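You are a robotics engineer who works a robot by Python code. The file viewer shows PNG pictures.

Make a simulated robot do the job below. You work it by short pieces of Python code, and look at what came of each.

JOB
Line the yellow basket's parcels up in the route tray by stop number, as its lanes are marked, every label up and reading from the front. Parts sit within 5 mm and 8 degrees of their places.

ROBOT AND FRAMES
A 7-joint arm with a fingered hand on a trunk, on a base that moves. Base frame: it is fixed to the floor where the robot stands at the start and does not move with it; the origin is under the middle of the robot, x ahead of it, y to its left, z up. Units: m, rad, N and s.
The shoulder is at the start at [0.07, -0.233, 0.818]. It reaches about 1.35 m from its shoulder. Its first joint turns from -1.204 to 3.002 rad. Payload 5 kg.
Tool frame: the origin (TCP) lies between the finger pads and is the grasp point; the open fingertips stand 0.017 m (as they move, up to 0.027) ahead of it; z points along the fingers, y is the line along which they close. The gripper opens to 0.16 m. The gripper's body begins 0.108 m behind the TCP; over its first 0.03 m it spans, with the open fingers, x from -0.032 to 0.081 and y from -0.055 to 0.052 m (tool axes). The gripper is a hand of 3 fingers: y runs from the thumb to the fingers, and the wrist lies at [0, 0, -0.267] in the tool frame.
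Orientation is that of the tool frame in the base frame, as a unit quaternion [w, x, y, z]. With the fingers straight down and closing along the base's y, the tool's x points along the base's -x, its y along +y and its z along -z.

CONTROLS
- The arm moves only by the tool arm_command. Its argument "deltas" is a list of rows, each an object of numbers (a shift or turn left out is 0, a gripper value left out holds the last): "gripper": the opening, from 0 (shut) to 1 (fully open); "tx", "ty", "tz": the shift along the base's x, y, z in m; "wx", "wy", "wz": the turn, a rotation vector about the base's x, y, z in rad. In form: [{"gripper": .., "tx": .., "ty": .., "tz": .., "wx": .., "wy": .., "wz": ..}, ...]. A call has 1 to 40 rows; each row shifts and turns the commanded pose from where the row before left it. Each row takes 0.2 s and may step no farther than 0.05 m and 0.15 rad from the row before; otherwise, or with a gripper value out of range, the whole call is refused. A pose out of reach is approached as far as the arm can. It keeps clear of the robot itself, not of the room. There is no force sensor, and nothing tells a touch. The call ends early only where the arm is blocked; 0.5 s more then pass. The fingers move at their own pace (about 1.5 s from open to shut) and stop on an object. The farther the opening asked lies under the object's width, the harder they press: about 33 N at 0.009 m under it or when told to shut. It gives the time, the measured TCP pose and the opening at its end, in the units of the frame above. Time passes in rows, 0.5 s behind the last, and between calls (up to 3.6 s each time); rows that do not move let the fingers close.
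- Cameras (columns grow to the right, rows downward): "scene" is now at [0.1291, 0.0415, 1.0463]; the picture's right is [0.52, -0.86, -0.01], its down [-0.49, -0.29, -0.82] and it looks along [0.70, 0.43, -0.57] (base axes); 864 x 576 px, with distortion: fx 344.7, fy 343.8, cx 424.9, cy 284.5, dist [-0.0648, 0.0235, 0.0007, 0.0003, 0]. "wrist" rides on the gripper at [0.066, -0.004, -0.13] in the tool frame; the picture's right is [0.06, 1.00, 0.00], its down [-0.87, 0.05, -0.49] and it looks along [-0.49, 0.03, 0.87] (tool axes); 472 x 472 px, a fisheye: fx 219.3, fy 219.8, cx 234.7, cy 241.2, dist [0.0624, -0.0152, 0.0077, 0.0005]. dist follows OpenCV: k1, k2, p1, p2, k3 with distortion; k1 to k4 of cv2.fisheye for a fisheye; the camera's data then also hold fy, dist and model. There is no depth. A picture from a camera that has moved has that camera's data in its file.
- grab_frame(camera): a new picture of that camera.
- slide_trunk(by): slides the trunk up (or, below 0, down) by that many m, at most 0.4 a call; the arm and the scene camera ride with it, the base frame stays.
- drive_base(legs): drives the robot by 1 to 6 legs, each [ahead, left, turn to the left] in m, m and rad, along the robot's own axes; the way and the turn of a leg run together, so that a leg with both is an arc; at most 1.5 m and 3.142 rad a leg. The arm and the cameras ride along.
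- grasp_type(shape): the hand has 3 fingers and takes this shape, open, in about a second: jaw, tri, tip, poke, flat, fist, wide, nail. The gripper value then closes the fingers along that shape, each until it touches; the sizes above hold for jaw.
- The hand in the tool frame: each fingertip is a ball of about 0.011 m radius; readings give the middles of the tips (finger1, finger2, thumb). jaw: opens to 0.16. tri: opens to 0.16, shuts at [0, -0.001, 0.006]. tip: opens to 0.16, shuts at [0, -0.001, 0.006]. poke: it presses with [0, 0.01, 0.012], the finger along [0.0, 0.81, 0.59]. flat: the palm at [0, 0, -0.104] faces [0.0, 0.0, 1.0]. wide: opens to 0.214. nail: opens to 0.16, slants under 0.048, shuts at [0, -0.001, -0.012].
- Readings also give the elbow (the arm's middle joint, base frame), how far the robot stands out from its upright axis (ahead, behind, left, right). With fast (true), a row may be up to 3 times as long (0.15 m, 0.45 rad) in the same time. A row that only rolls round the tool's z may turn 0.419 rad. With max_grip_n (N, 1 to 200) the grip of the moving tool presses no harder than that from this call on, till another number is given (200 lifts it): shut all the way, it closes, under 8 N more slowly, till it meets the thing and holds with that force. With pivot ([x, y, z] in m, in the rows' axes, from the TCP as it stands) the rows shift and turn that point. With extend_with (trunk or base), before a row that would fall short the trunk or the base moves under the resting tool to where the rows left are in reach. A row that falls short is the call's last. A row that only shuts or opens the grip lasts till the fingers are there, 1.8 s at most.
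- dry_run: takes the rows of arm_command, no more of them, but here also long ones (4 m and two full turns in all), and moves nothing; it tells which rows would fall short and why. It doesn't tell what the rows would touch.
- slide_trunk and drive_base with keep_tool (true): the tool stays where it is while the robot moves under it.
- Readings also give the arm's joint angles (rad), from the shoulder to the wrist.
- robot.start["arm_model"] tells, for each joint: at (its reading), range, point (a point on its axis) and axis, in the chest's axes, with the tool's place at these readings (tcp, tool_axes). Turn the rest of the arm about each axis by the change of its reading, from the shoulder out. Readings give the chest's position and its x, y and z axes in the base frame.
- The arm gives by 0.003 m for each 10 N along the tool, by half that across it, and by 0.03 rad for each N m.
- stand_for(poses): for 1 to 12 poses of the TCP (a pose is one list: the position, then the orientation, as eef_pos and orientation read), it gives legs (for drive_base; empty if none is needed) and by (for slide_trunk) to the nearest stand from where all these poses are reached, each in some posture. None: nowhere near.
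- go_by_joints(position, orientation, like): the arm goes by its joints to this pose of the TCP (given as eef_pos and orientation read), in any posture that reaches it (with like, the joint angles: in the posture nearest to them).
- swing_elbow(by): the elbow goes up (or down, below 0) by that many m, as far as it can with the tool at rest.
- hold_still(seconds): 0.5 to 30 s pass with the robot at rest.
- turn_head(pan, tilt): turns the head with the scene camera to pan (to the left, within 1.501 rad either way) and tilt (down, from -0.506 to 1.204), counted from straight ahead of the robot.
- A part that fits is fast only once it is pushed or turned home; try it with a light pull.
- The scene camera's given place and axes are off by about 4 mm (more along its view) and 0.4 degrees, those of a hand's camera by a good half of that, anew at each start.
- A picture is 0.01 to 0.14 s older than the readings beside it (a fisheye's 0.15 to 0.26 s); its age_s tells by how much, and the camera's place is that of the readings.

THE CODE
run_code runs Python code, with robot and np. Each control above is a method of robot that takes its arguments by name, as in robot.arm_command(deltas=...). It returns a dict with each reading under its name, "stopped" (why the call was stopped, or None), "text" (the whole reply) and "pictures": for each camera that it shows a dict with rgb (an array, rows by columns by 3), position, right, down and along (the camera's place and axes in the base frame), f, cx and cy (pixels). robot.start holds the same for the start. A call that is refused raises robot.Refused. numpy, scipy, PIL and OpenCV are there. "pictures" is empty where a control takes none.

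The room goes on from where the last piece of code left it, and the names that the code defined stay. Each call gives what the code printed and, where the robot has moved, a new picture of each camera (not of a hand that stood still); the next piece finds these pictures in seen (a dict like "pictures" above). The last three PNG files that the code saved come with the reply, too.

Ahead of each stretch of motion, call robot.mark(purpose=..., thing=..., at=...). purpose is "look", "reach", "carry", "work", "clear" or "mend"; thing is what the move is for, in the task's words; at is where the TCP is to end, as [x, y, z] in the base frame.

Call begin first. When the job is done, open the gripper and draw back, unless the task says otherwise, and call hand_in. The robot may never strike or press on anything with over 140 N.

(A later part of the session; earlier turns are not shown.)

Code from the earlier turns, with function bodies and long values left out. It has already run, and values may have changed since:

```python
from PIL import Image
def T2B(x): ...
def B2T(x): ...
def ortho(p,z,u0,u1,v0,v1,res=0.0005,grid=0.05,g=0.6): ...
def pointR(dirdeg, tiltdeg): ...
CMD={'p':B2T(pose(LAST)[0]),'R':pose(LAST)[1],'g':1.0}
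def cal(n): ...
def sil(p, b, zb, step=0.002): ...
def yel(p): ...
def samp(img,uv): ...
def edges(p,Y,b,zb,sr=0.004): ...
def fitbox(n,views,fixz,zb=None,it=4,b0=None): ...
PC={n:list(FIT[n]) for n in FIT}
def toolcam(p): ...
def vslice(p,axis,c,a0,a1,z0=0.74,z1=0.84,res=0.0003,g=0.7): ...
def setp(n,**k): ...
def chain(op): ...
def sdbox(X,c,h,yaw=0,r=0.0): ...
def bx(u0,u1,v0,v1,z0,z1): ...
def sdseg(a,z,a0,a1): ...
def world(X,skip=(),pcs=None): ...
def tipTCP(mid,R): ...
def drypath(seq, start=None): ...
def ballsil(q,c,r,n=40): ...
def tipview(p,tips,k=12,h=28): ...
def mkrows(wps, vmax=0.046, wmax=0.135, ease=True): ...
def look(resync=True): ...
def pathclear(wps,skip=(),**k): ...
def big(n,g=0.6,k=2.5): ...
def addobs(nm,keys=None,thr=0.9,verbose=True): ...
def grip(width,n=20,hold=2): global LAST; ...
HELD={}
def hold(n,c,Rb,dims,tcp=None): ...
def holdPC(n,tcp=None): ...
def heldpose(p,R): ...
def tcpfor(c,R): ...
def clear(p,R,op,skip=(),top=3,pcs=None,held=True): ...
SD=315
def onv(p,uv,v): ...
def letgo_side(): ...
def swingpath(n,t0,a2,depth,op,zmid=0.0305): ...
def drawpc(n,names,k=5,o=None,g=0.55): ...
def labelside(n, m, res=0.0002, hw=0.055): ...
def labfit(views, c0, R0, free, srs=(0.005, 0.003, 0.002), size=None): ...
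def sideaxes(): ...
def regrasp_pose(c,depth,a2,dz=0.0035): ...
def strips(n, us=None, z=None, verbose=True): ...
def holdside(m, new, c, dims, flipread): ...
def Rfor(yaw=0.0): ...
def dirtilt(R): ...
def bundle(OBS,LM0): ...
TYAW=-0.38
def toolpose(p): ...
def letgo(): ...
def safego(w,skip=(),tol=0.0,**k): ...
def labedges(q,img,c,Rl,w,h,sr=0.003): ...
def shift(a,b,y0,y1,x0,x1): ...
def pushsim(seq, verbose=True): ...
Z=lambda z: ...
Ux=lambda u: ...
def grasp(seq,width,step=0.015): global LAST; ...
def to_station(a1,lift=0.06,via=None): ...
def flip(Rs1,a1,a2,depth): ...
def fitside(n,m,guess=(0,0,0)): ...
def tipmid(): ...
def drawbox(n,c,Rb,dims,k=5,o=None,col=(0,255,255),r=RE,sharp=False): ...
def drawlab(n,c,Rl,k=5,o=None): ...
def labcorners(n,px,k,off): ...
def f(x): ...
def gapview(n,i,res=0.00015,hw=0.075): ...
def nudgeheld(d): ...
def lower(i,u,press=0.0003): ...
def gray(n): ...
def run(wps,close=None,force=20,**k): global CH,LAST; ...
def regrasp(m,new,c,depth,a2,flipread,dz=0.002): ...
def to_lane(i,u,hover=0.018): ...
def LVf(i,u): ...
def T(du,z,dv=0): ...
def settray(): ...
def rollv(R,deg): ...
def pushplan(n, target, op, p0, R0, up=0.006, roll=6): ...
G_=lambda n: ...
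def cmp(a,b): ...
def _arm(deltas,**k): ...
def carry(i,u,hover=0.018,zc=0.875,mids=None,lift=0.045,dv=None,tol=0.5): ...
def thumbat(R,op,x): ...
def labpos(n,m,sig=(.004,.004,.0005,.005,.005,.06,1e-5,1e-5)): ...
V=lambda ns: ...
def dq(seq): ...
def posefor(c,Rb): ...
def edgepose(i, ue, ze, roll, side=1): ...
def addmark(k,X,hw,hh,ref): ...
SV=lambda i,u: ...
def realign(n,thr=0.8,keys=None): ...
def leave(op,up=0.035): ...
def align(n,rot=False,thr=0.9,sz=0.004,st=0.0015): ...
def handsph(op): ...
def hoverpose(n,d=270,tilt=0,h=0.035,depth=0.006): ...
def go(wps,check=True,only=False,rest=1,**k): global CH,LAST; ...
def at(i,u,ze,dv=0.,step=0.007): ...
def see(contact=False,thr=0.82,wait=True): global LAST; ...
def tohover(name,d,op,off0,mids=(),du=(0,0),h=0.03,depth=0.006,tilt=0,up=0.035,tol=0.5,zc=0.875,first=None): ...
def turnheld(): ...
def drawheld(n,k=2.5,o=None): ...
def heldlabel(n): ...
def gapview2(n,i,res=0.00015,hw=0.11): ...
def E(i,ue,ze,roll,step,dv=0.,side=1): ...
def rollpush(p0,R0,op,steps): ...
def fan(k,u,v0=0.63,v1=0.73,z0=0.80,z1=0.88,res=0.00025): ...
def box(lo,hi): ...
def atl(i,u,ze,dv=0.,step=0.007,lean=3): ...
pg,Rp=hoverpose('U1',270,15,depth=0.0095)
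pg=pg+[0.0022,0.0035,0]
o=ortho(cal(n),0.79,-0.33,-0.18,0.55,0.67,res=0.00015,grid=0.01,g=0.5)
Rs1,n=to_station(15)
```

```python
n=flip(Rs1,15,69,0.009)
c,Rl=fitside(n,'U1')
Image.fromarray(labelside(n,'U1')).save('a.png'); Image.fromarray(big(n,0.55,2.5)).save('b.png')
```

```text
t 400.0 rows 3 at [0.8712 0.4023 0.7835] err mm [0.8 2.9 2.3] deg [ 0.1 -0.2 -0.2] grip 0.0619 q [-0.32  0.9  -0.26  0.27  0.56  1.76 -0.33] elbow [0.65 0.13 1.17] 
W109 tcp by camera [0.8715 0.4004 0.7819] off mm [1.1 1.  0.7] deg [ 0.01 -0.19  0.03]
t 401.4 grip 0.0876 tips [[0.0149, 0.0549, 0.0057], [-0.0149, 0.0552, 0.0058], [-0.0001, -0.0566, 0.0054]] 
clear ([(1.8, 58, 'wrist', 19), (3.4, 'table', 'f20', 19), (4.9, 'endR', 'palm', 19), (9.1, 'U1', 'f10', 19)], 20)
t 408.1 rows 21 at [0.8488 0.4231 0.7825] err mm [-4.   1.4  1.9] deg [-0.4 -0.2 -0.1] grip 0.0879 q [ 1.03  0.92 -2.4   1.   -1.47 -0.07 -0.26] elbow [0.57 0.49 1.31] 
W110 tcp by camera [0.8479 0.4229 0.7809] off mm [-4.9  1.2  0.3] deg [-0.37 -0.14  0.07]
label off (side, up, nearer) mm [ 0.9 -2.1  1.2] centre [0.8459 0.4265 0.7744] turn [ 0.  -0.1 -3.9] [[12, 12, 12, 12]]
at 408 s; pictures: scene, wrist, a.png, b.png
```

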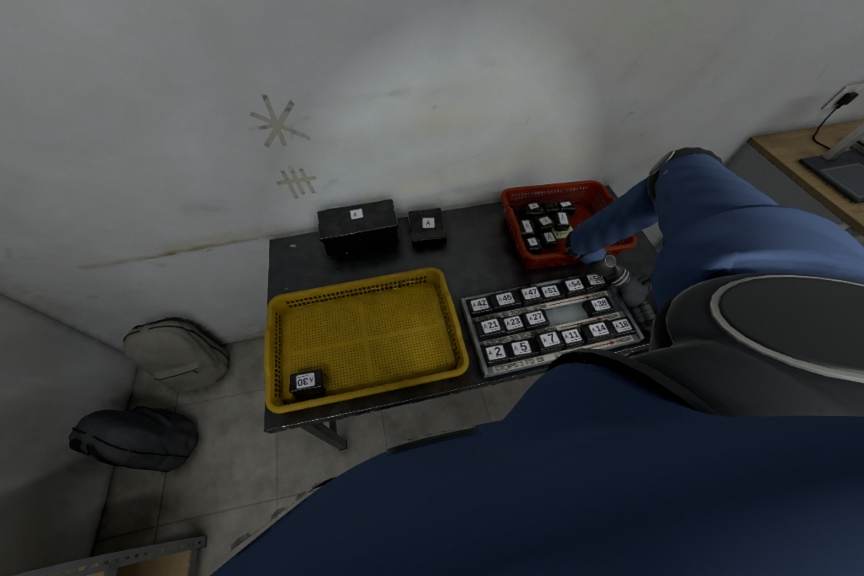

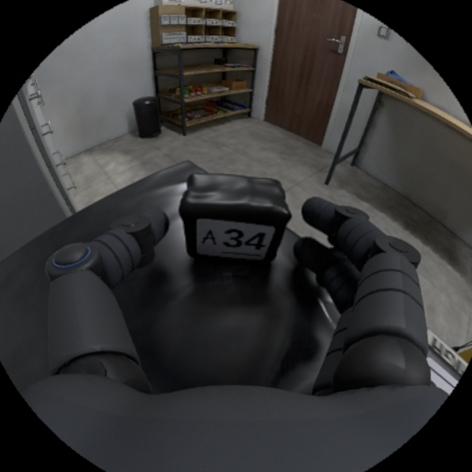

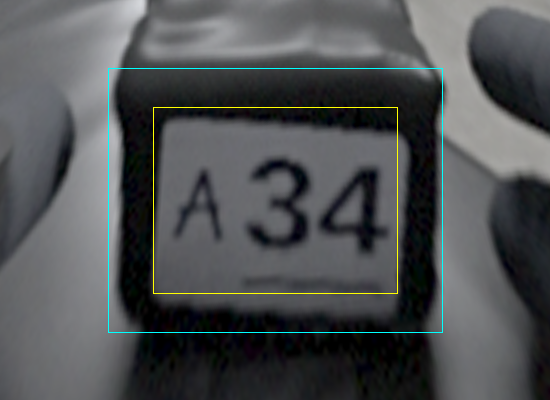

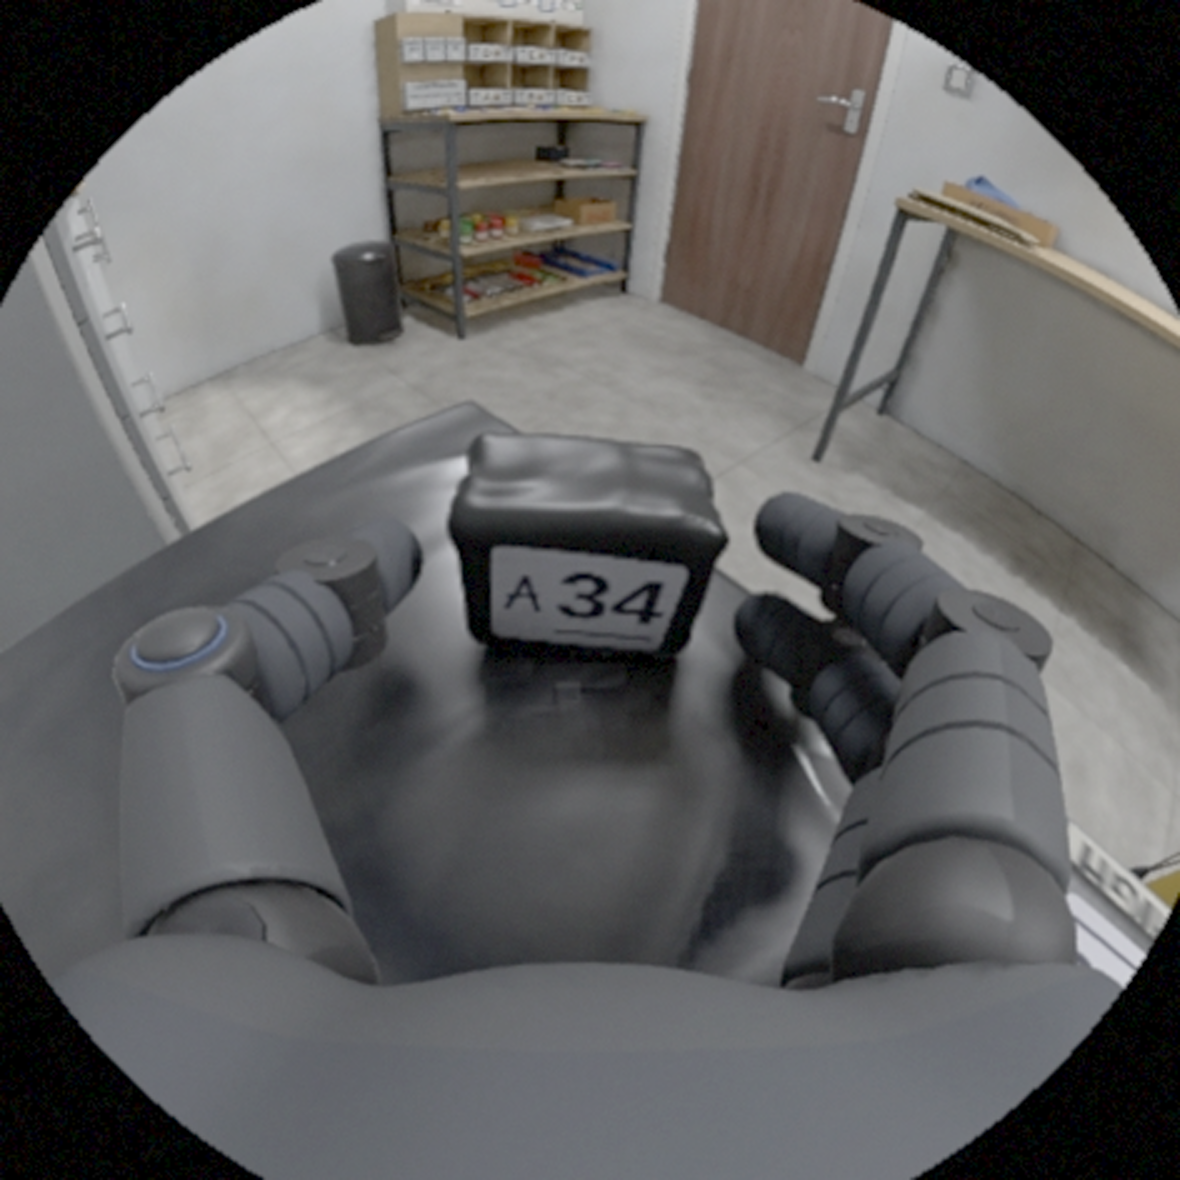

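```python
n=regrasp('U1',34,c,0.009,69,False,dz=0.0008)
print(HELD, dirtilt(Rfor(TYAW)))
Image.fromarray(drawheld(n)).save('b.png')
for u in (0.552,0.555,0.558):
    p,R,_,_=at(1,u,0); print(u,clear(p,R,0.074,held=False,top=5))
```

```text
to go mm [ 0.5  1.  -1.5]
t 409.7 rows 4 at [0.8501 0.4245 0.7808] grip 0.0629 tips [[15.2, 43.2, 6.0], [-14.7, 43.1, 6.2], [0.7, -41.4, 4.0]] q [ 1.03  0.92 -2.39  1.   -1.46 -0.08 -0.27] 
W111 tcp by camera [0.8492 0.4242 0.7803] off mm [0.8 0.2 0.9] deg [ 0.23  0.23 -0.13]
label off (side, up, nearer) mm [-0.7 -1.   0.1] centre [0.8463 0.4271 0.7755] turn [ 0.  -0.4 -3.9] [[12, 12, 12, 12]]
held 34 centre in tool mm [ 1.8 -0.1 16.5] dims [0.0659 0.053  0.0402]
{'n': 34, 'c': array([ 0.0018, -0.0001,  0.0165]), 'R': array([[ 0.0008,  0.9315, -0.3636],
       [ 1.    ,  0.0001,  0.0023],
       [ 0.0022, -0.3636, -0.9315]]), 'dims': array([0.0659, 0.053 , 0.0402])} (np.float64(89.6), np.float64(-21.3))
0.552 [(-2.9, 38, 'f10'), (7.3, 'div3', 'f10'), (11.1, 27, 'th0'), (14.2, 'trayfloor', 'f10'), (17.3, 'div2', 'f20')]
0.555 [(-5.0, 38, 'f10'), (7.3, 'div3', 'f10'), (13.8, 27, 'th0'), (14.2, 'trayfloor', 'f10'), (17.2, 'div2', 'f20')]
0.558 [(-7.0, 38, 'f10'), (7.3, 'div3', 'f10'), (14.2, 'trayfloor', 'f10'), (16.4, 27, 'th0'), (17.2, 'div2', 'f20')]
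at 410 s; pictures: scene, wrist, b.png
```

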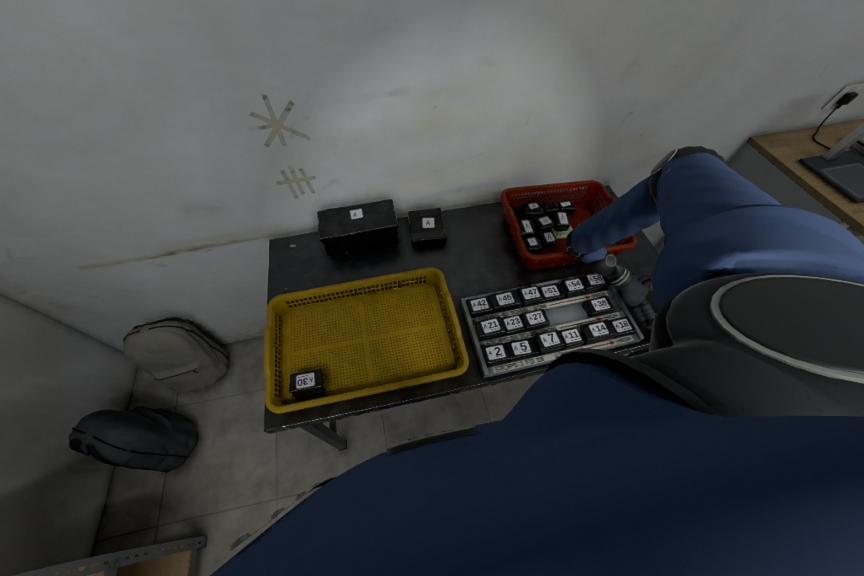

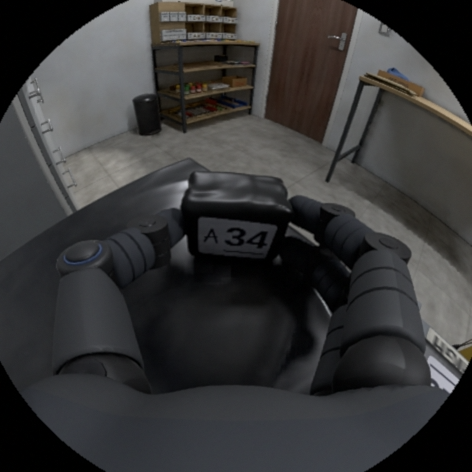

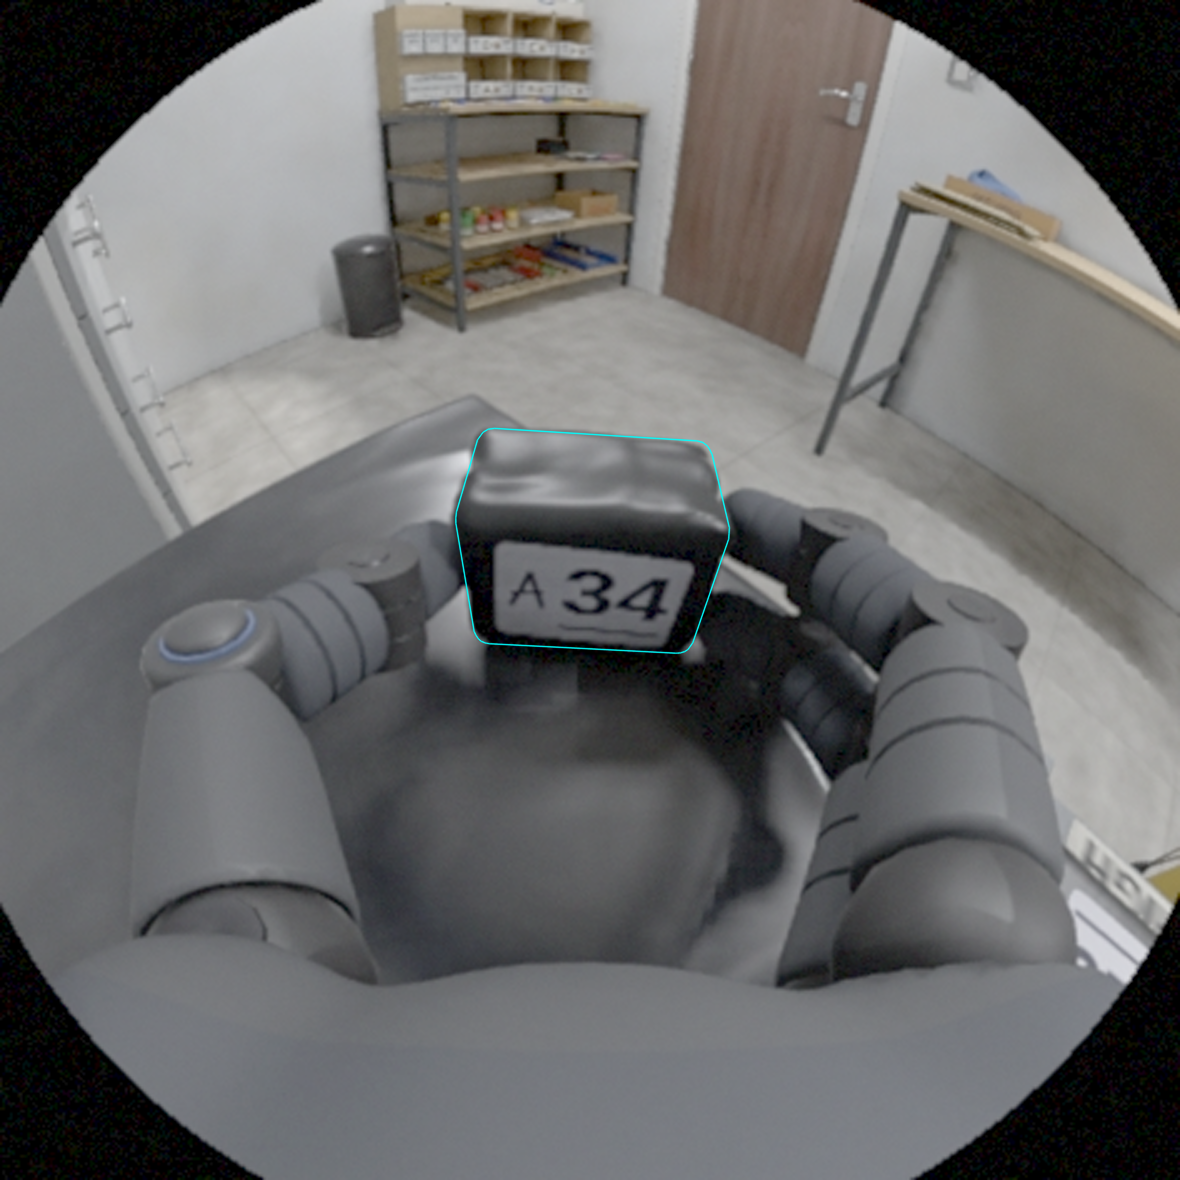

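```python
for u in (0.544,0.546,0.548):
    p,R,_,_=at(1,u,0); print(u,clear(p,R,0.073,held=False,top=3))
p0=CMD['p'].copy(); pf,Rf,_,_=at(1,0.5455,0); ph=pf+Z(0.019)
w=[(p0+Z(0.025),pointR(SD,66),None,0.02),(p0+[-0.04,0.012,0.08],pointR(SD+10,42),None),(np.array([0.68,0.475,0.877]),pointR(385,5),None),(np.array([0.565,0.505,0.866]),pointR(442,-18),None),(ph+Z(0.026),Rf,None),(ph,Rf,None,0.02)]
print(pathclear(w)); print(go(w,only=True))
```

```text
0.544 [(2.9, 38, 'f11'), (4.5, 27, 'th0'), (7.3, 'div3', 'f10')]
0.546 [(1.5, 38, 'f11'), (6.2, 27, 'th0'), (7.3, 'div3', 'f10')]
0.548 [(0.1, 38, 'f10'), (7.3, 'div3', 'f10'), (7.9, 27, 'th0')]
([(5.4, 'table', 'held', 0), (7.2, 'div2', 'held', 26), (7.7, 'div3', 'held', 26), (9.3, 58, 'wrist', 0)], 27)
every row is in reach
at 410 s; pictures: scene, wrist
```

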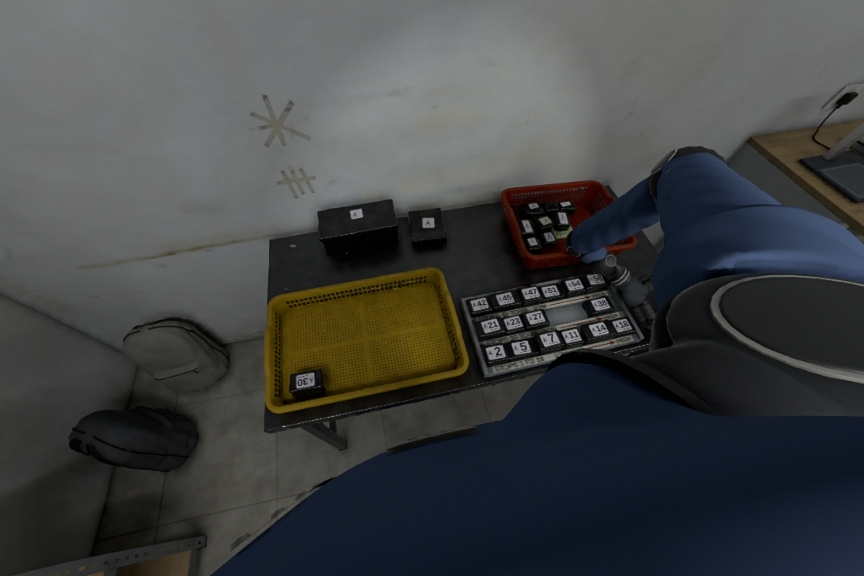

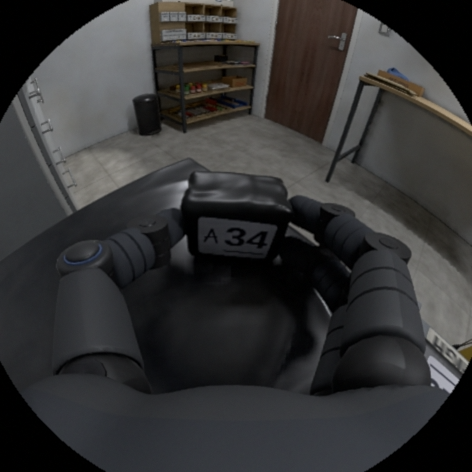

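```python
pf,Rf,_,_=at(1,0.544,0); ph=pf+Z(0.019); w[-2]=(ph+Z(0.026),Rf,None); w[-1]=(ph,Rf,None,0.02)
robot.mark(purpose='carry',thing='parcel 34',at=T2B(pf).round(3).tolist())
safego(w,tol=0.5); n=see(); heldlabel(n)
for m in (38,27,51,54,58): labpos(n,m)
Image.fromarray(gapview2(n,1)).save('a.png'); Image.fromarray(drawpc(n,[38,27,51,54],k=2.5,o=drawheld(n))).save('b.png')
```

```text
clear ([(5.4, 'table', 'held', 0), (7.2, 'div2', 'held', 26), (7.7, 'div3', 'held', 26), (9.3, 58, 'wrist', 0)], 27)
t 415.7 rows 28 at [0.5445 0.5137 0.8159] err mm [0.4 1.8 1.3] deg [ 0.1 -0.2 -0.2] grip 0.0628 q [ 1.31  1.31 -2.1   1.71 -1.12  0.03 -2.55] elbow [0.71 0.38 1.45] 
W112 tcp by camera [0.5432 0.5122 0.8155] off mm [-0.9  0.3  0.9] deg [ 0.14 -0.29 -0.16]
no marks
   aligned - summed rows mm [-5.2 -0.3  2.3]  reading - summed rows [-3.6  1.4  2.6]  aligned - aim [-0.9  0.3  0.9]
label at [0.5429 0.5069 0.819 ] off model mm [-0.1 -1.  -0.6] turn deg [ 0.5 -0.5 -4.7] [[12, 12, 12, 12]]
38 label [0.652  0.5052 0.7922] turn [-0.   0.1 -0.3] [[11, 1, 12, 0]]
27 label [0.4336 0.5064 0.7961] turn [-0.1  0.1  1.4] [[11, 12, 12, 12]]
51 label [0.5202 0.5869 0.7884] turn [ 0.  -0.  -1.3] [[12, 12, 12, 12]]
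54 label [0.5972 0.585  0.8024] turn [ 0.1 -0.1 -0.2] [[12, 12, 12, 12]]
58 label [0.6743 0.5879 0.8044] turn [-0.1 -0.1 -4.4] [[9, 12, 10, 12]]
held centre [0.5432 0.5079 0.7995] off lane middle mm 0.3 bottom over divider mm 6.9
at 416 s; pictures: scene, wrist, a.png, b.png
```

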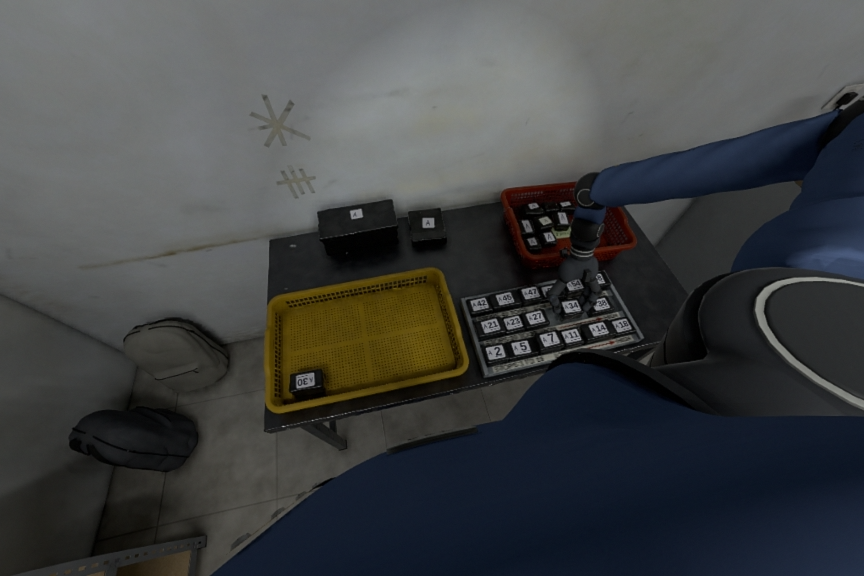

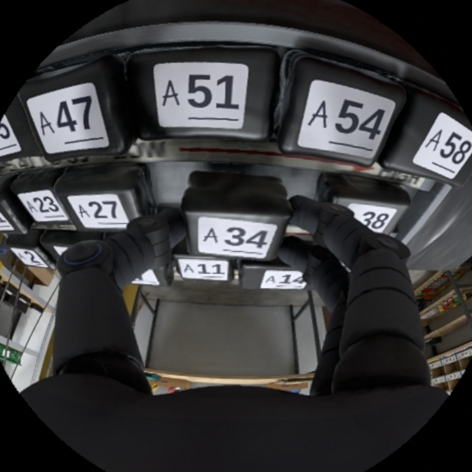

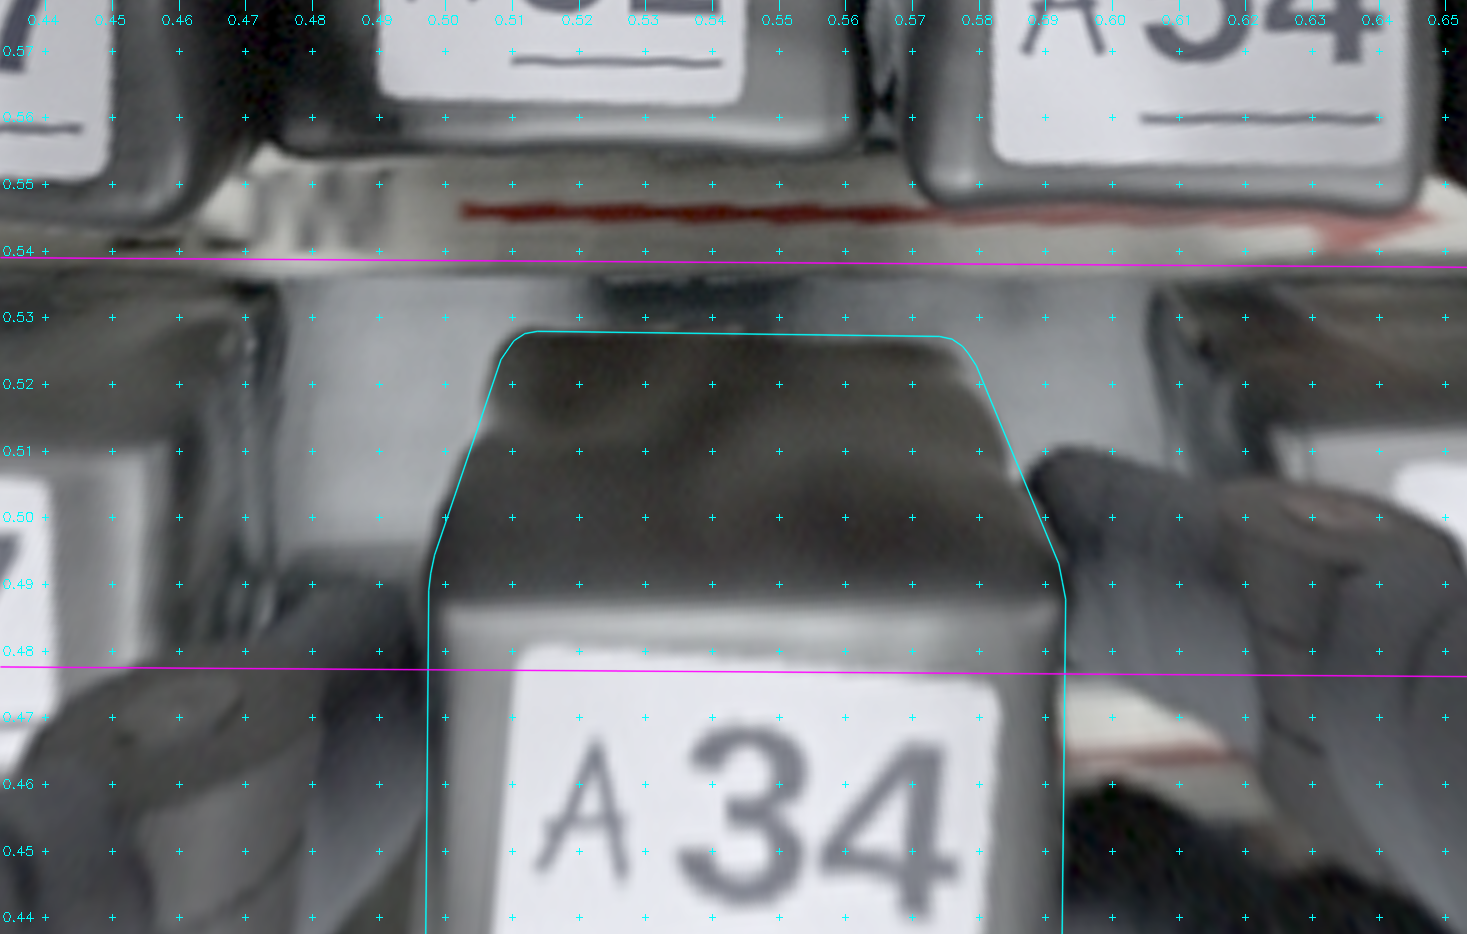

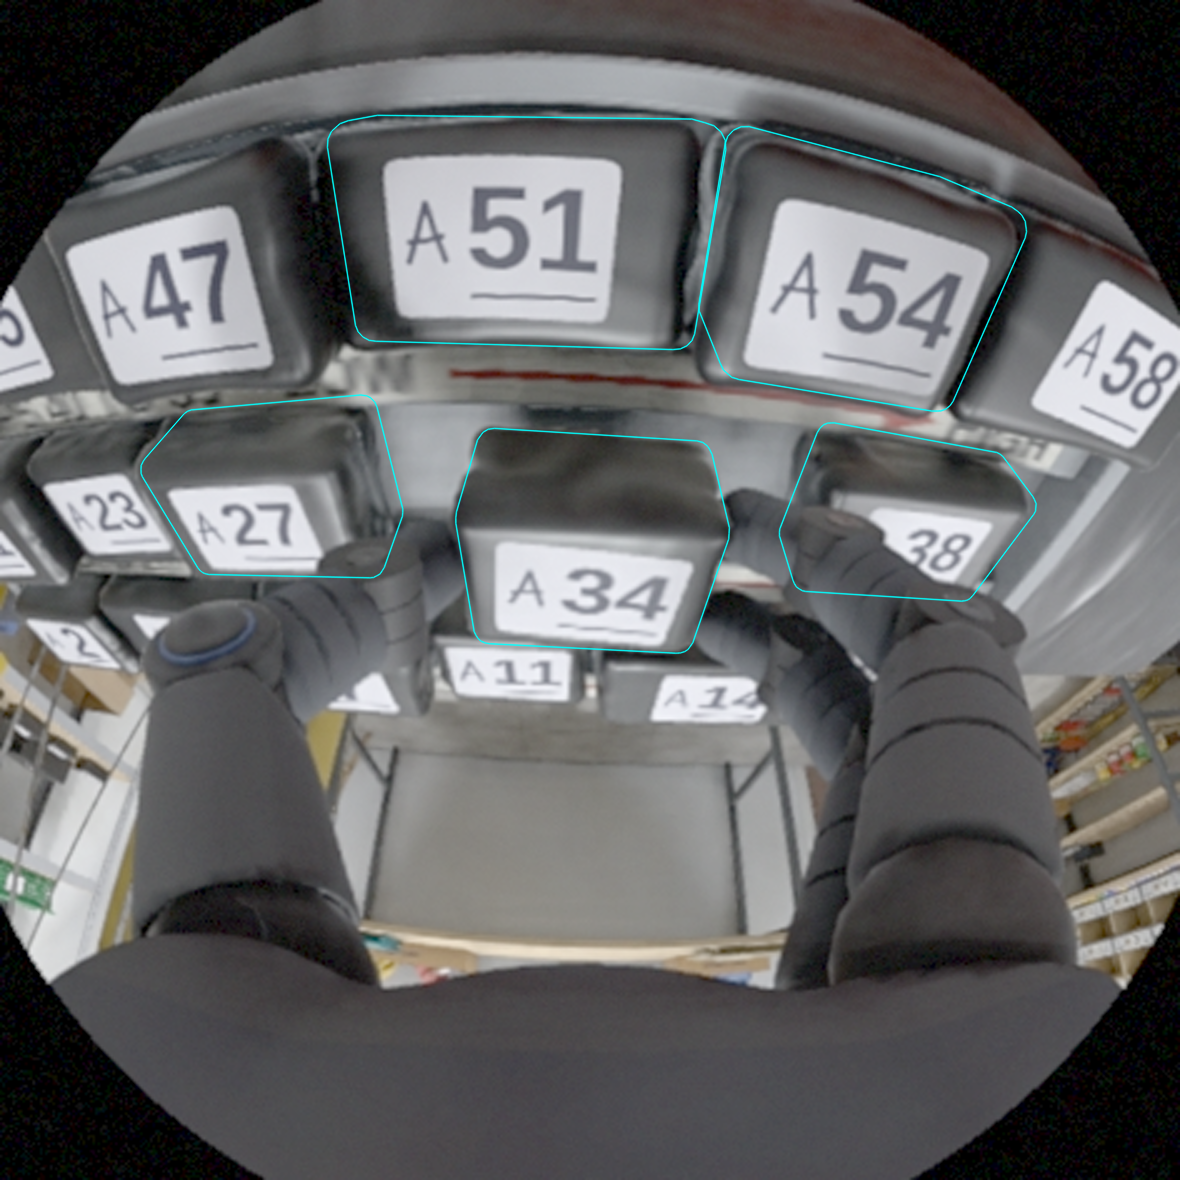

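```python
CMD['p']=CMD['p']+[0.0032,0.0015,-0.0008]; nudgeheld([0,-0.0004,-0.0003])
robot.mark(purpose='carry',thing='parcel 34',at=T2B(at(1,0.5445,0)[0]).round(3).tolist())
go([at(1,0.5448,0.0155,0.0005,0.006),at(1,0.5445,0.0,0.0005,0.0055)],ease=False)
n=see(contact=True); heldlabel(n)
for m in (27,51,54,47): labpos(n,m)
Image.fromarray(drawpc(n,[38,27,51,54],k=2.5,o=drawheld(n))).save('b.png')
```

```text
t 417.4 rows 5 at [0.5422 0.5115 0.7966] err mm [-2.4 -1.3  0.7] deg [ 0.1  0.2 -0.2] grip 0.0628 q [ 1.28  1.29 -2.1   1.69 -1.08  0.04 -2.56] elbow [0.7  0.39 1.45] 
W113 tcp by camera [0.5429 0.5105 0.7978] off mm [-1.6 -2.4  1.9] deg [ 0.14  0.19 -0.15]
no marks
   aligned - summed rows mm [-3.7 -1.2  3.3]  reading - summed rows [-4.4 -0.1  2.3]  aligned - aim [-1.6 -2.4  1.9]
label at [0.5427 0.5051 0.8013] off model mm [-0.1 -0.6 -0.3] turn deg [ 0.4  0.1 -4.6] [[12, 12, 12, 12]]
27 label [0.4341 0.5046 0.796 ] turn [0.1 0.1 0.6] [[8, 12, 12, 1]]
51 label [0.5216 0.5857 0.7889] turn [-0.   0.  -1.3] [[12, 11, 12, 12]]
54 label [0.5987 0.5839 0.803 ] turn [ 0.  -0.2 -0.1] [[12, 12, 12, 9]]
47 label [0.4485 0.5842 0.8067] turn [-0.2  0.2 -0.6] [[12, 12, 12, 12]]
at 418 s; pictures: scene, wrist, b.png
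```

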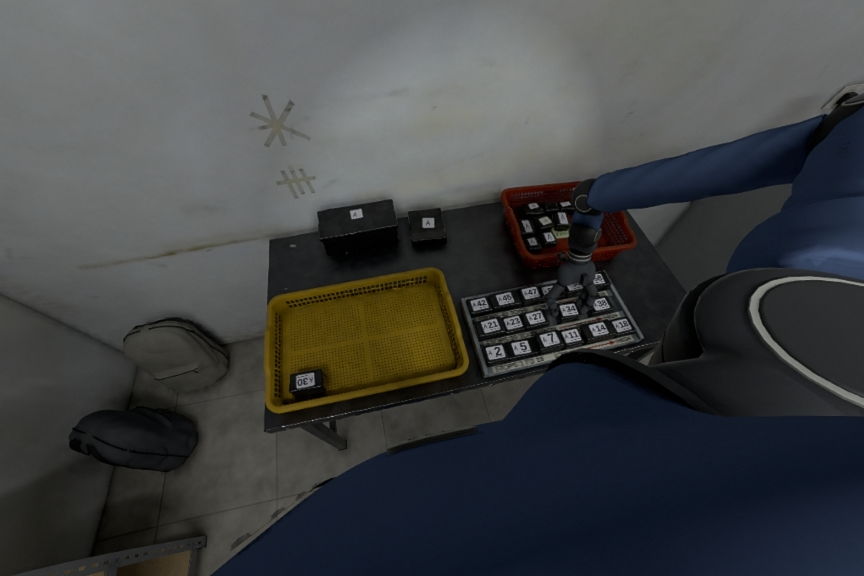

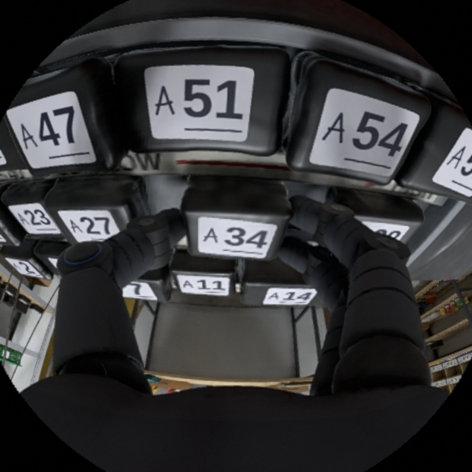

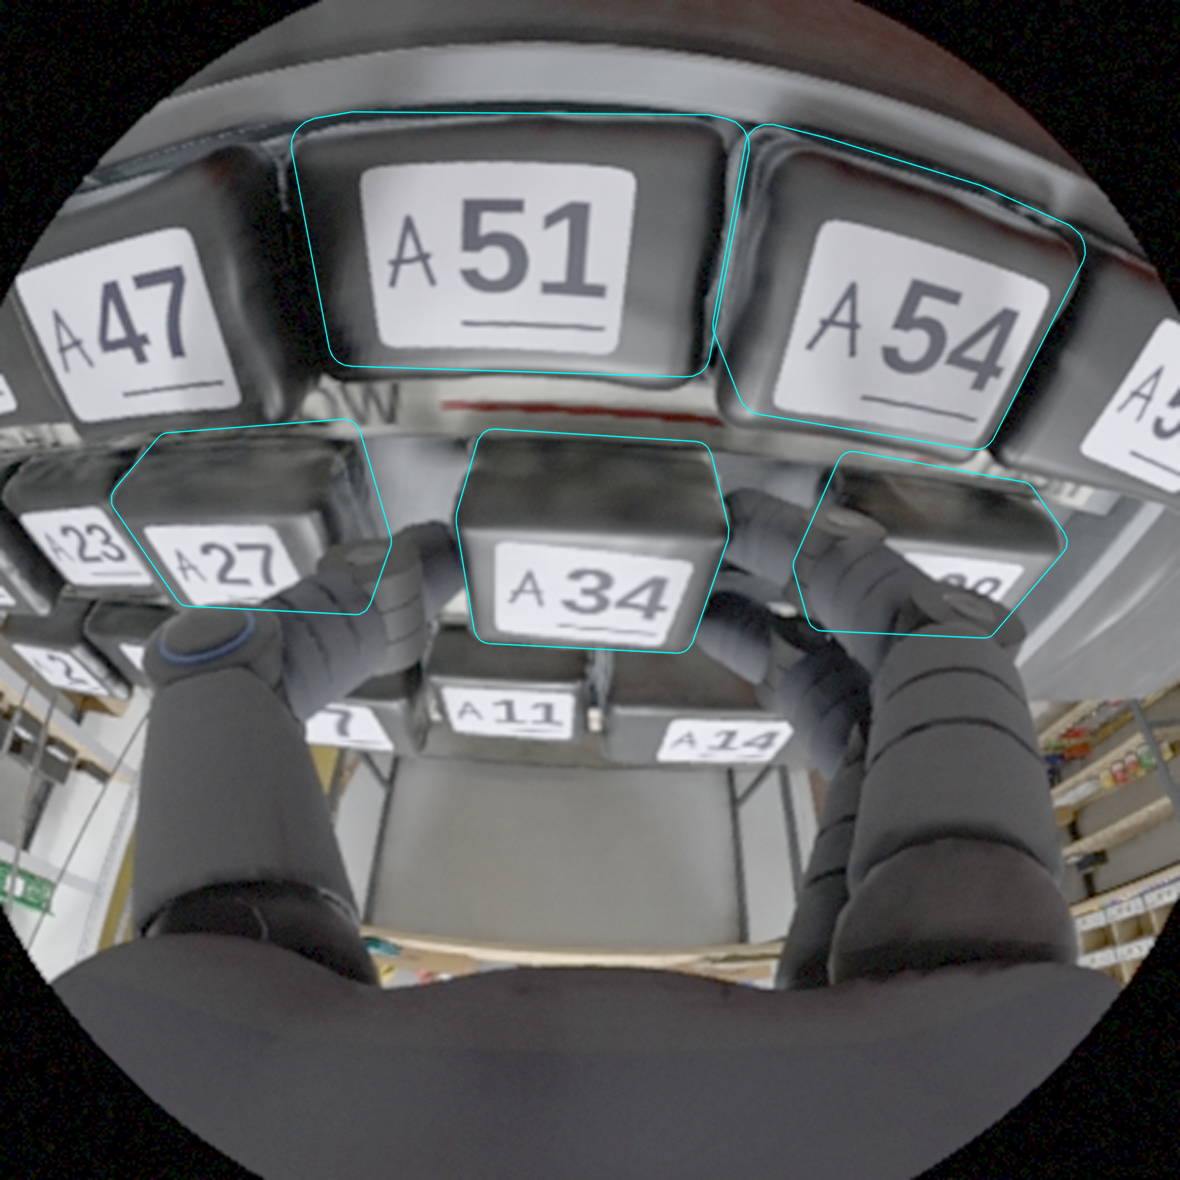

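```python
svP={k:list(v) for k,v in PC.items()}; svH=dict(HELD); letgo(); setp(34,L=0.067); print(PC[34])
op=0.074
steps=[(-6,0.0035,-0.001,op),(-12,0.008,-0.002,op),(-18,0.014,-0.003,op),(-18,0.060,-0.003,op),(-18,0.0695,-0.003,op)]
seq=rollpush(CMD['p'],CMD['R'],op,steps); o=pushsim(seq)
print({k:round(o[k][0],4) for k in o if abs(o[k][0]-PC[k][0])>1e-5})
for s in seq: print(clear(*s,skip=(34,),top=4))
P,r,tag=handsph(op); X=seq[-1][0]+B2T(P@seq[-1][1].T); print({t:X[tag.index(t)].round(4) for t in ('th0','f10','f20')})
print(go([(s[0],s[1],None,0.008) for s in seq[1:]],only=True,ease=False))
PC.clear(); PC.update(svP); HELD.update(svH)
```

```text
[np.float64(0.5445), np.float64(0.5081063), np.float64(-0.3799999999999694), 0.067, np.float64(0.053), np.float64(0.7997)]
  leg (1, 34, 'th') pushed 3.8 mm, steepest contact 0 deg, leg dz 4 mm
  leg (2, 34, 'th') pushed 6.0 mm, steepest contact 0 deg, leg dz 4 mm
  leg (3, 34, 'th') pushed 46.0 mm, steepest contact 0 deg, leg dz 0 mm
  leg (4, 34, 'th') pushed 9.6 mm, steepest contact 0 deg, leg dz 0 mm
  static {}
{34: np.float64(0.6099)}
[(2.6, 38, 'f11'), (4.7, 27, 'th0'), (6.8, 'div3', 'f10'), (14.5, 'trayfloor', 'f10')]
[(5.6, 27, 'th0'), (7.7, 38, 'f10'), (14.0, 'div3', 'f10'), (18.2, 'trayfloor', 'th0')]
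[(6.5, 27, 'th1'), (10.7, 38, 'f10'), (17.1, 'trayfloor', 'th0'), (18.4, 'div3', 'th0')]
[(8.3, 27, 'th1'), (14.3, 38, 'f10'), (15.9, 'trayfloor', 'th0'), (17.9, 'div3', 'th0')]
[(9.1, 38, 'f10'), (15.9, 'trayfloor', 'th0'), (17.9, 'div3', 'th0'), (23.4, 'div2', 'th0')]
[(9.1, 38, 'f10'), (15.9, 'trayfloor', 'th0'), (17.9, 'div3', 'th0'), (23.4, 'div2', 'th0')]
{'th0': array([0.5643, 0.5112, 0.7874]), 'f10': array([0.6581, 0.5243, 0.8118]), 'f20': array([0.6545, 0.4964, 0.8221])}
every row is in reach
at 418 s; pictures: scene, wrist
```

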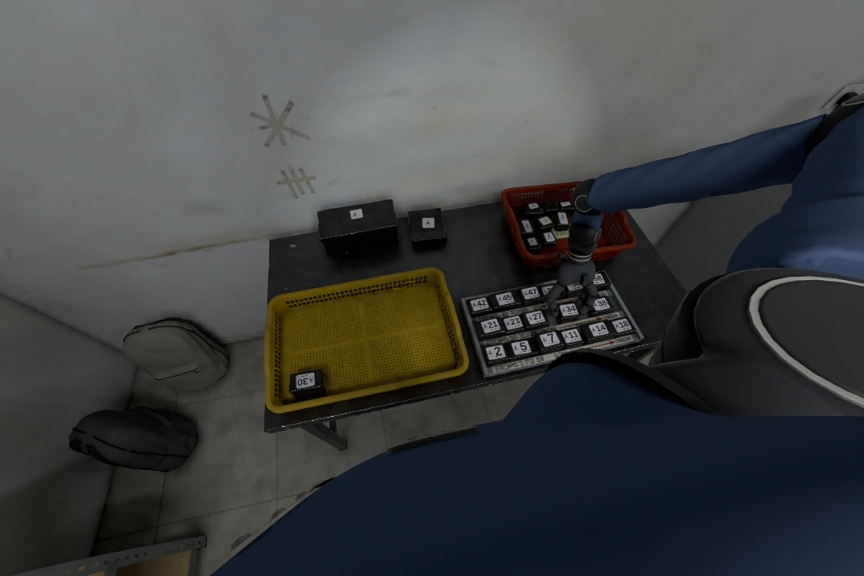

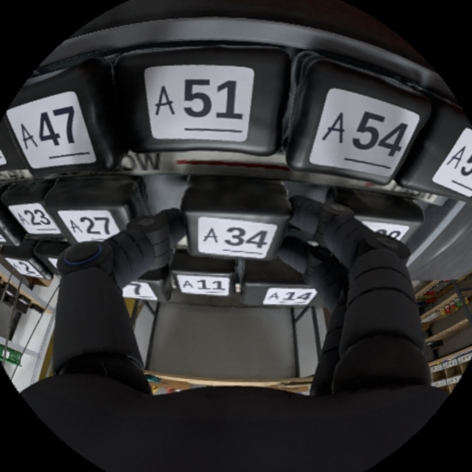

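```python
leave(op); setp(34,L=0.067)
steps=[(-6,0.0035,-0.001,op),(-12,0.008,-0.002,op),(-18,0.014,-0.003,op),(-18,0.062,-0.003,op),(-18,0.0715,-0.003,op)]
seq=rollpush(CMD['p'],CMD['R'],op,steps); seq=[(s[0]+[0,-0.0005*min(i,4),0],s[1],s[2]) for i,s in enumerate(seq)]
robot.mark(purpose='work',thing='parcels 34 and 38, slid to the high end',at=T2B(seq[-1][0]).round(3).tolist())
go([(s[0],s[1],None,st) for s,st in zip(seq[1:],(0.008,0.008,0.009,0.010,0.0045))],ease=False)
setp(34,u=0.610); setp(38,u=0.683)
n=see(contact=True)
for m in (34,38,51,54,58,27): labpos(n,m,(.004,.004,.0005,.005,.005,.08,1e-5,1e-5))
Image.fromarray(drawpc(n,[38,34,27,51,54],k=2.5)).save('b.png')
```

```text
t 418.9 grip 0.0733 tips [[0.0157, 0.0466, 0.0053], [-0.0141, 0.0469, 0.0059], [0.0003, -0.0484, 0.0048]] 
t 421.4 rows 12 at [0.6102 0.5098 0.8103] err mm [-1.9 -1.   2.6] deg [ 0.2  0.4 -0.1] grip 0.0742 q [ 1.32  1.25 -2.16  1.68 -1.24 -0.18 -2.4 ] elbow [0.69 0.41 1.45] 
W114 tcp by camera [0.6097 0.5087 0.8083] off mm [-2.4 -2.1  0.6] deg [ 0.18  0.2  -0.16]
no marks
   aligned - summed rows mm [-4.4 -0.9  2.1]  reading - summed rows [-4.2  0.3  4. ]  aligned - aim [-2.4 -2.1  0.6]
34 label [0.6093 0.5033 0.7993] turn [ 0.1  0.1 -4.9] [[12, 12, 12, 11]]
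38 label [0.6825 0.5087 0.7921] turn [-0.   0.1 -1. ] [[8, 5, 12, 0]]
51 label [0.5214 0.5861 0.7877] turn [ 0.1 -0.1 -1.5] [[8, 11, 10, 12]]
54 label [0.5981 0.5841 0.8013] turn [ 0.1  0.  -0.3] [[12, 12, 12, 12]]
58 label [0.6751 0.587  0.8034] turn [ 0.1  0.1 -4.3] [[12, 12, 12, 12]]
27 label [0.4356 0.5064 0.7956] turn [ 0.2 -0.   1.7] [[12, 0, 4, 12]]
at 422 s; pictures: scene, wrist, b.png
```

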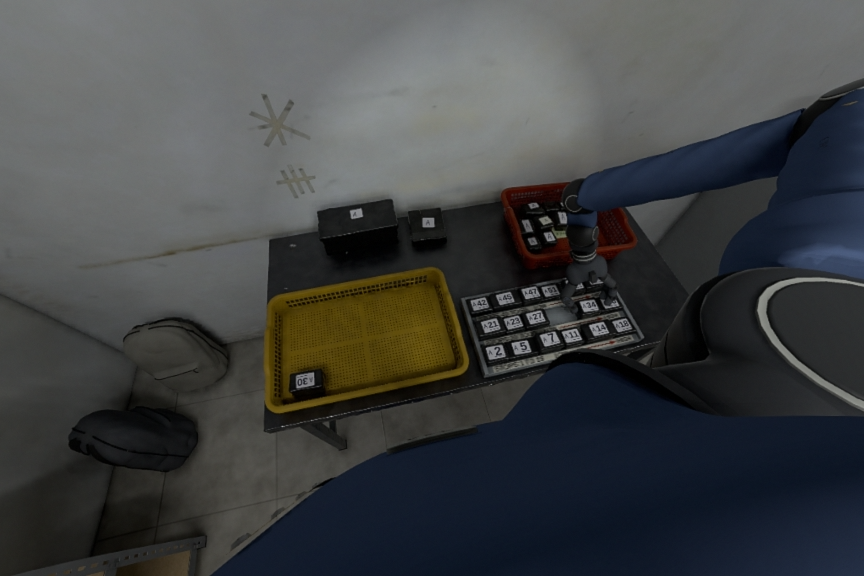

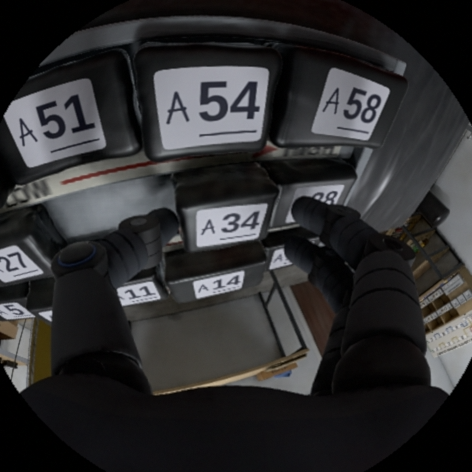

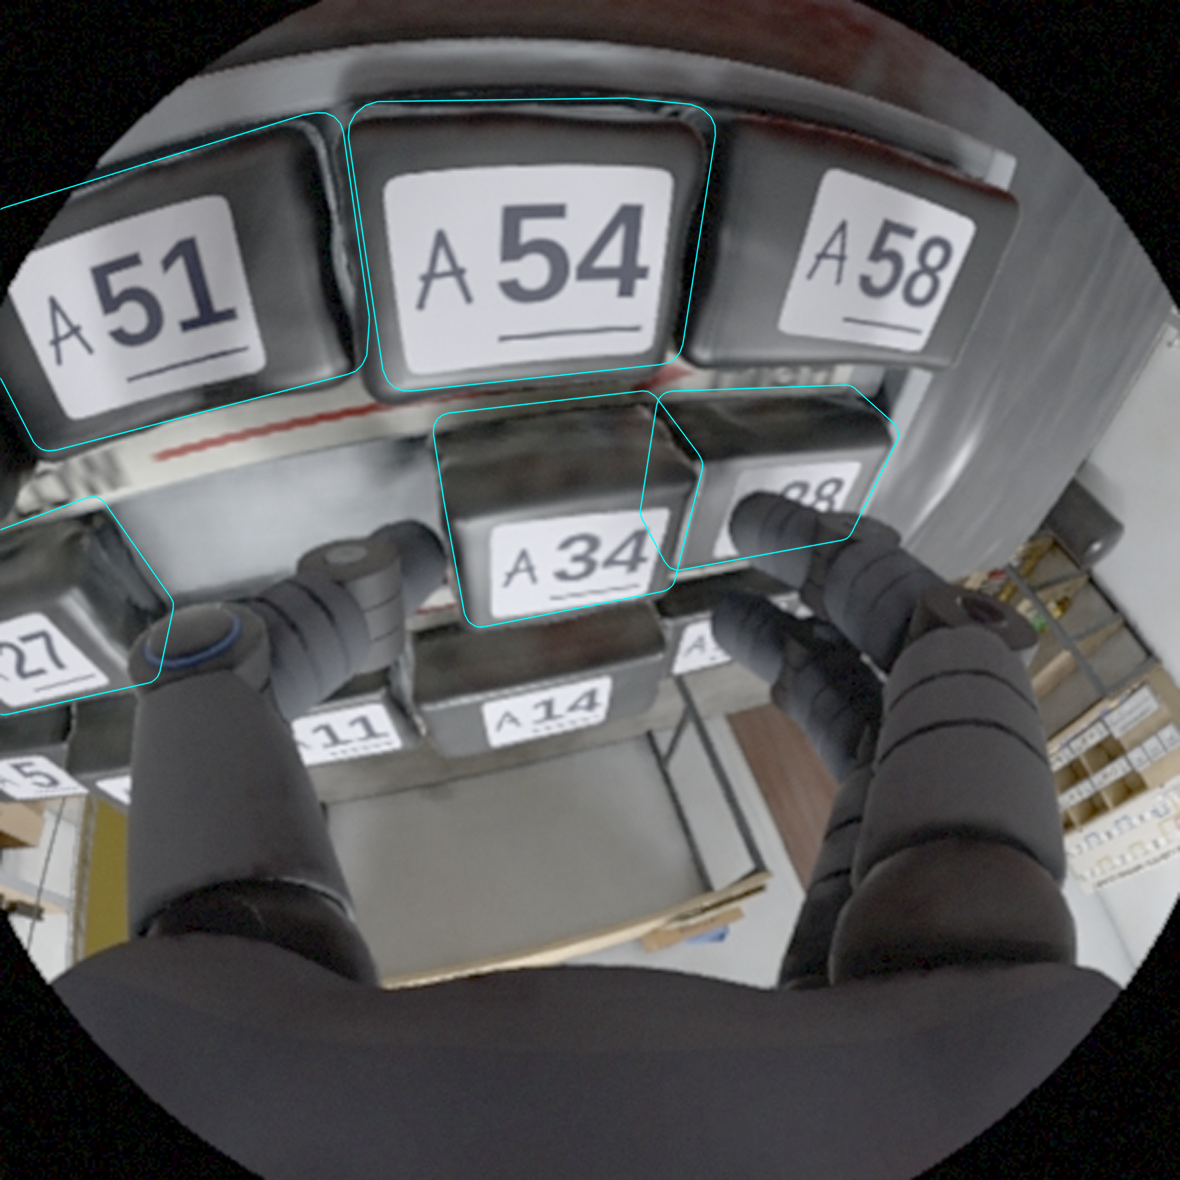

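```python
setp(34,u=0.6112,v=0.5065); setp(38,u=0.6836,v=0.5072)
print(PC[30])
b=PC[30]
for depth in (0.006,0.008):
  for op in (0.09,0.10,0.11,0.12,0.13):
    pg,Rp=hoverpose(30,360,0,depth=depth); pg=pg+[0,(op-0.053)/2-0.003,0]
    cl=[clear(pg,Rp,o_,skip=(30,),top=1)[0] for o_ in np.linspace(op,0.05,5)]
    P,r,tag=handsph(op); X=pg+B2T(P@Rp.T)
    print(depth,op,'drag mm',round(((op-0.053)/2-0.003)*1000),clear(pg,Rp,op,top=3),[c_[0] for c_ in cl],X[tag.index('f10')].round(4))
```

```text
[np.float64(-0.24250278227998587), np.float64(0.46529045856383333), -0.8, 0.0905, 0.053, np.float64(0.8008399922735624)]
0.006 0.09 drag mm 16 [(-2.3, 'rimF', 'f11'), (0.7, 'wall', 'f10'), (2.8, 30, 'f10')] [-2.3, -0.3, 2.3, 5.6, 9.2] [-0.2283  0.4248  0.7946]
0.006 0.1 drag mm 21 [(-0.2, 'rimF', 'f11'), (2.5, 'wall', 'f10'), (2.8, 30, 'f10')] [-0.2, 2.7, 5.5, 9.6, 14.1] [-0.2284  0.4248  0.7946]
0.006 0.11 drag mm 26 [(1.8, 'rimF', 'f10'), (2.8, 30, 'f20'), (4.4, 'wall', 'f10')] [1.8, 5.5, 9.2, 13.7, 19.0] [-0.2284  0.4248  0.7946]
0.006 0.12 drag mm 31 [(2.8, 30, 'f10'), (3.7, 'rimF', 'f10'), (5.3, 'wall', 'f10')] [3.7, 8.3, 12.8, 17.9, 23.9] [-0.2285  0.4248  0.7946]
0.006 0.13 drag mm 36 [(2.8, 30, 'f20'), (5.3, 'wall', 'f10'), (5.4, 'rimF', 'f10')] [5.3, 11.1, 16.4, 22.0, 28.9] [-0.2286  0.4248  0.7946]
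0.008 0.09 drag mm 16 [(-3.3, 'rimF', 'f11'), (-0.4, 'wall', 'f11'), (2.8, 30, 'f10')] [-3.3, -1.0, 1.9, 5.4, 8.8] [-0.2283  0.4248  0.7926]
0.008 0.1 drag mm 21 [(-1.2, 'rimF', 'f11'), (1.6, 'wall', 'f11'), (2.8, 30, 'f10')] [-1.2, 2.0, 5.2, 9.4, 13.7] [-0.2284  0.4248  0.7926]
0.008 0.11 drag mm 26 [(1.0, 'rimF', 'f11'), (2.8, 30, 'f20'), (3.6, 'wall', 'f10')] [1.0, 4.8, 8.8, 13.5, 18.7] [-0.2284  0.4248  0.7926]
0.008 0.12 drag mm 31 [(2.8, 30, 'f10'), (3.1, 'rimF', 'f11'), (4.6, 'wall', 'f10')] [3.1, 7.7, 12.4, 17.7, 23.6] [-0.2285  0.4248  0.7926]
0.008 0.13 drag mm 36 [(2.8, 30, 'f20'), (4.6, 'wall', 'f10'), (5.1, 'rimF', 'f10')] [4.6, 10.6, 16.0, 21.8, 28.2] [-0.2286  0.4248  0.7926]
at 422 s; pictures: none, as the robot has not moved
```

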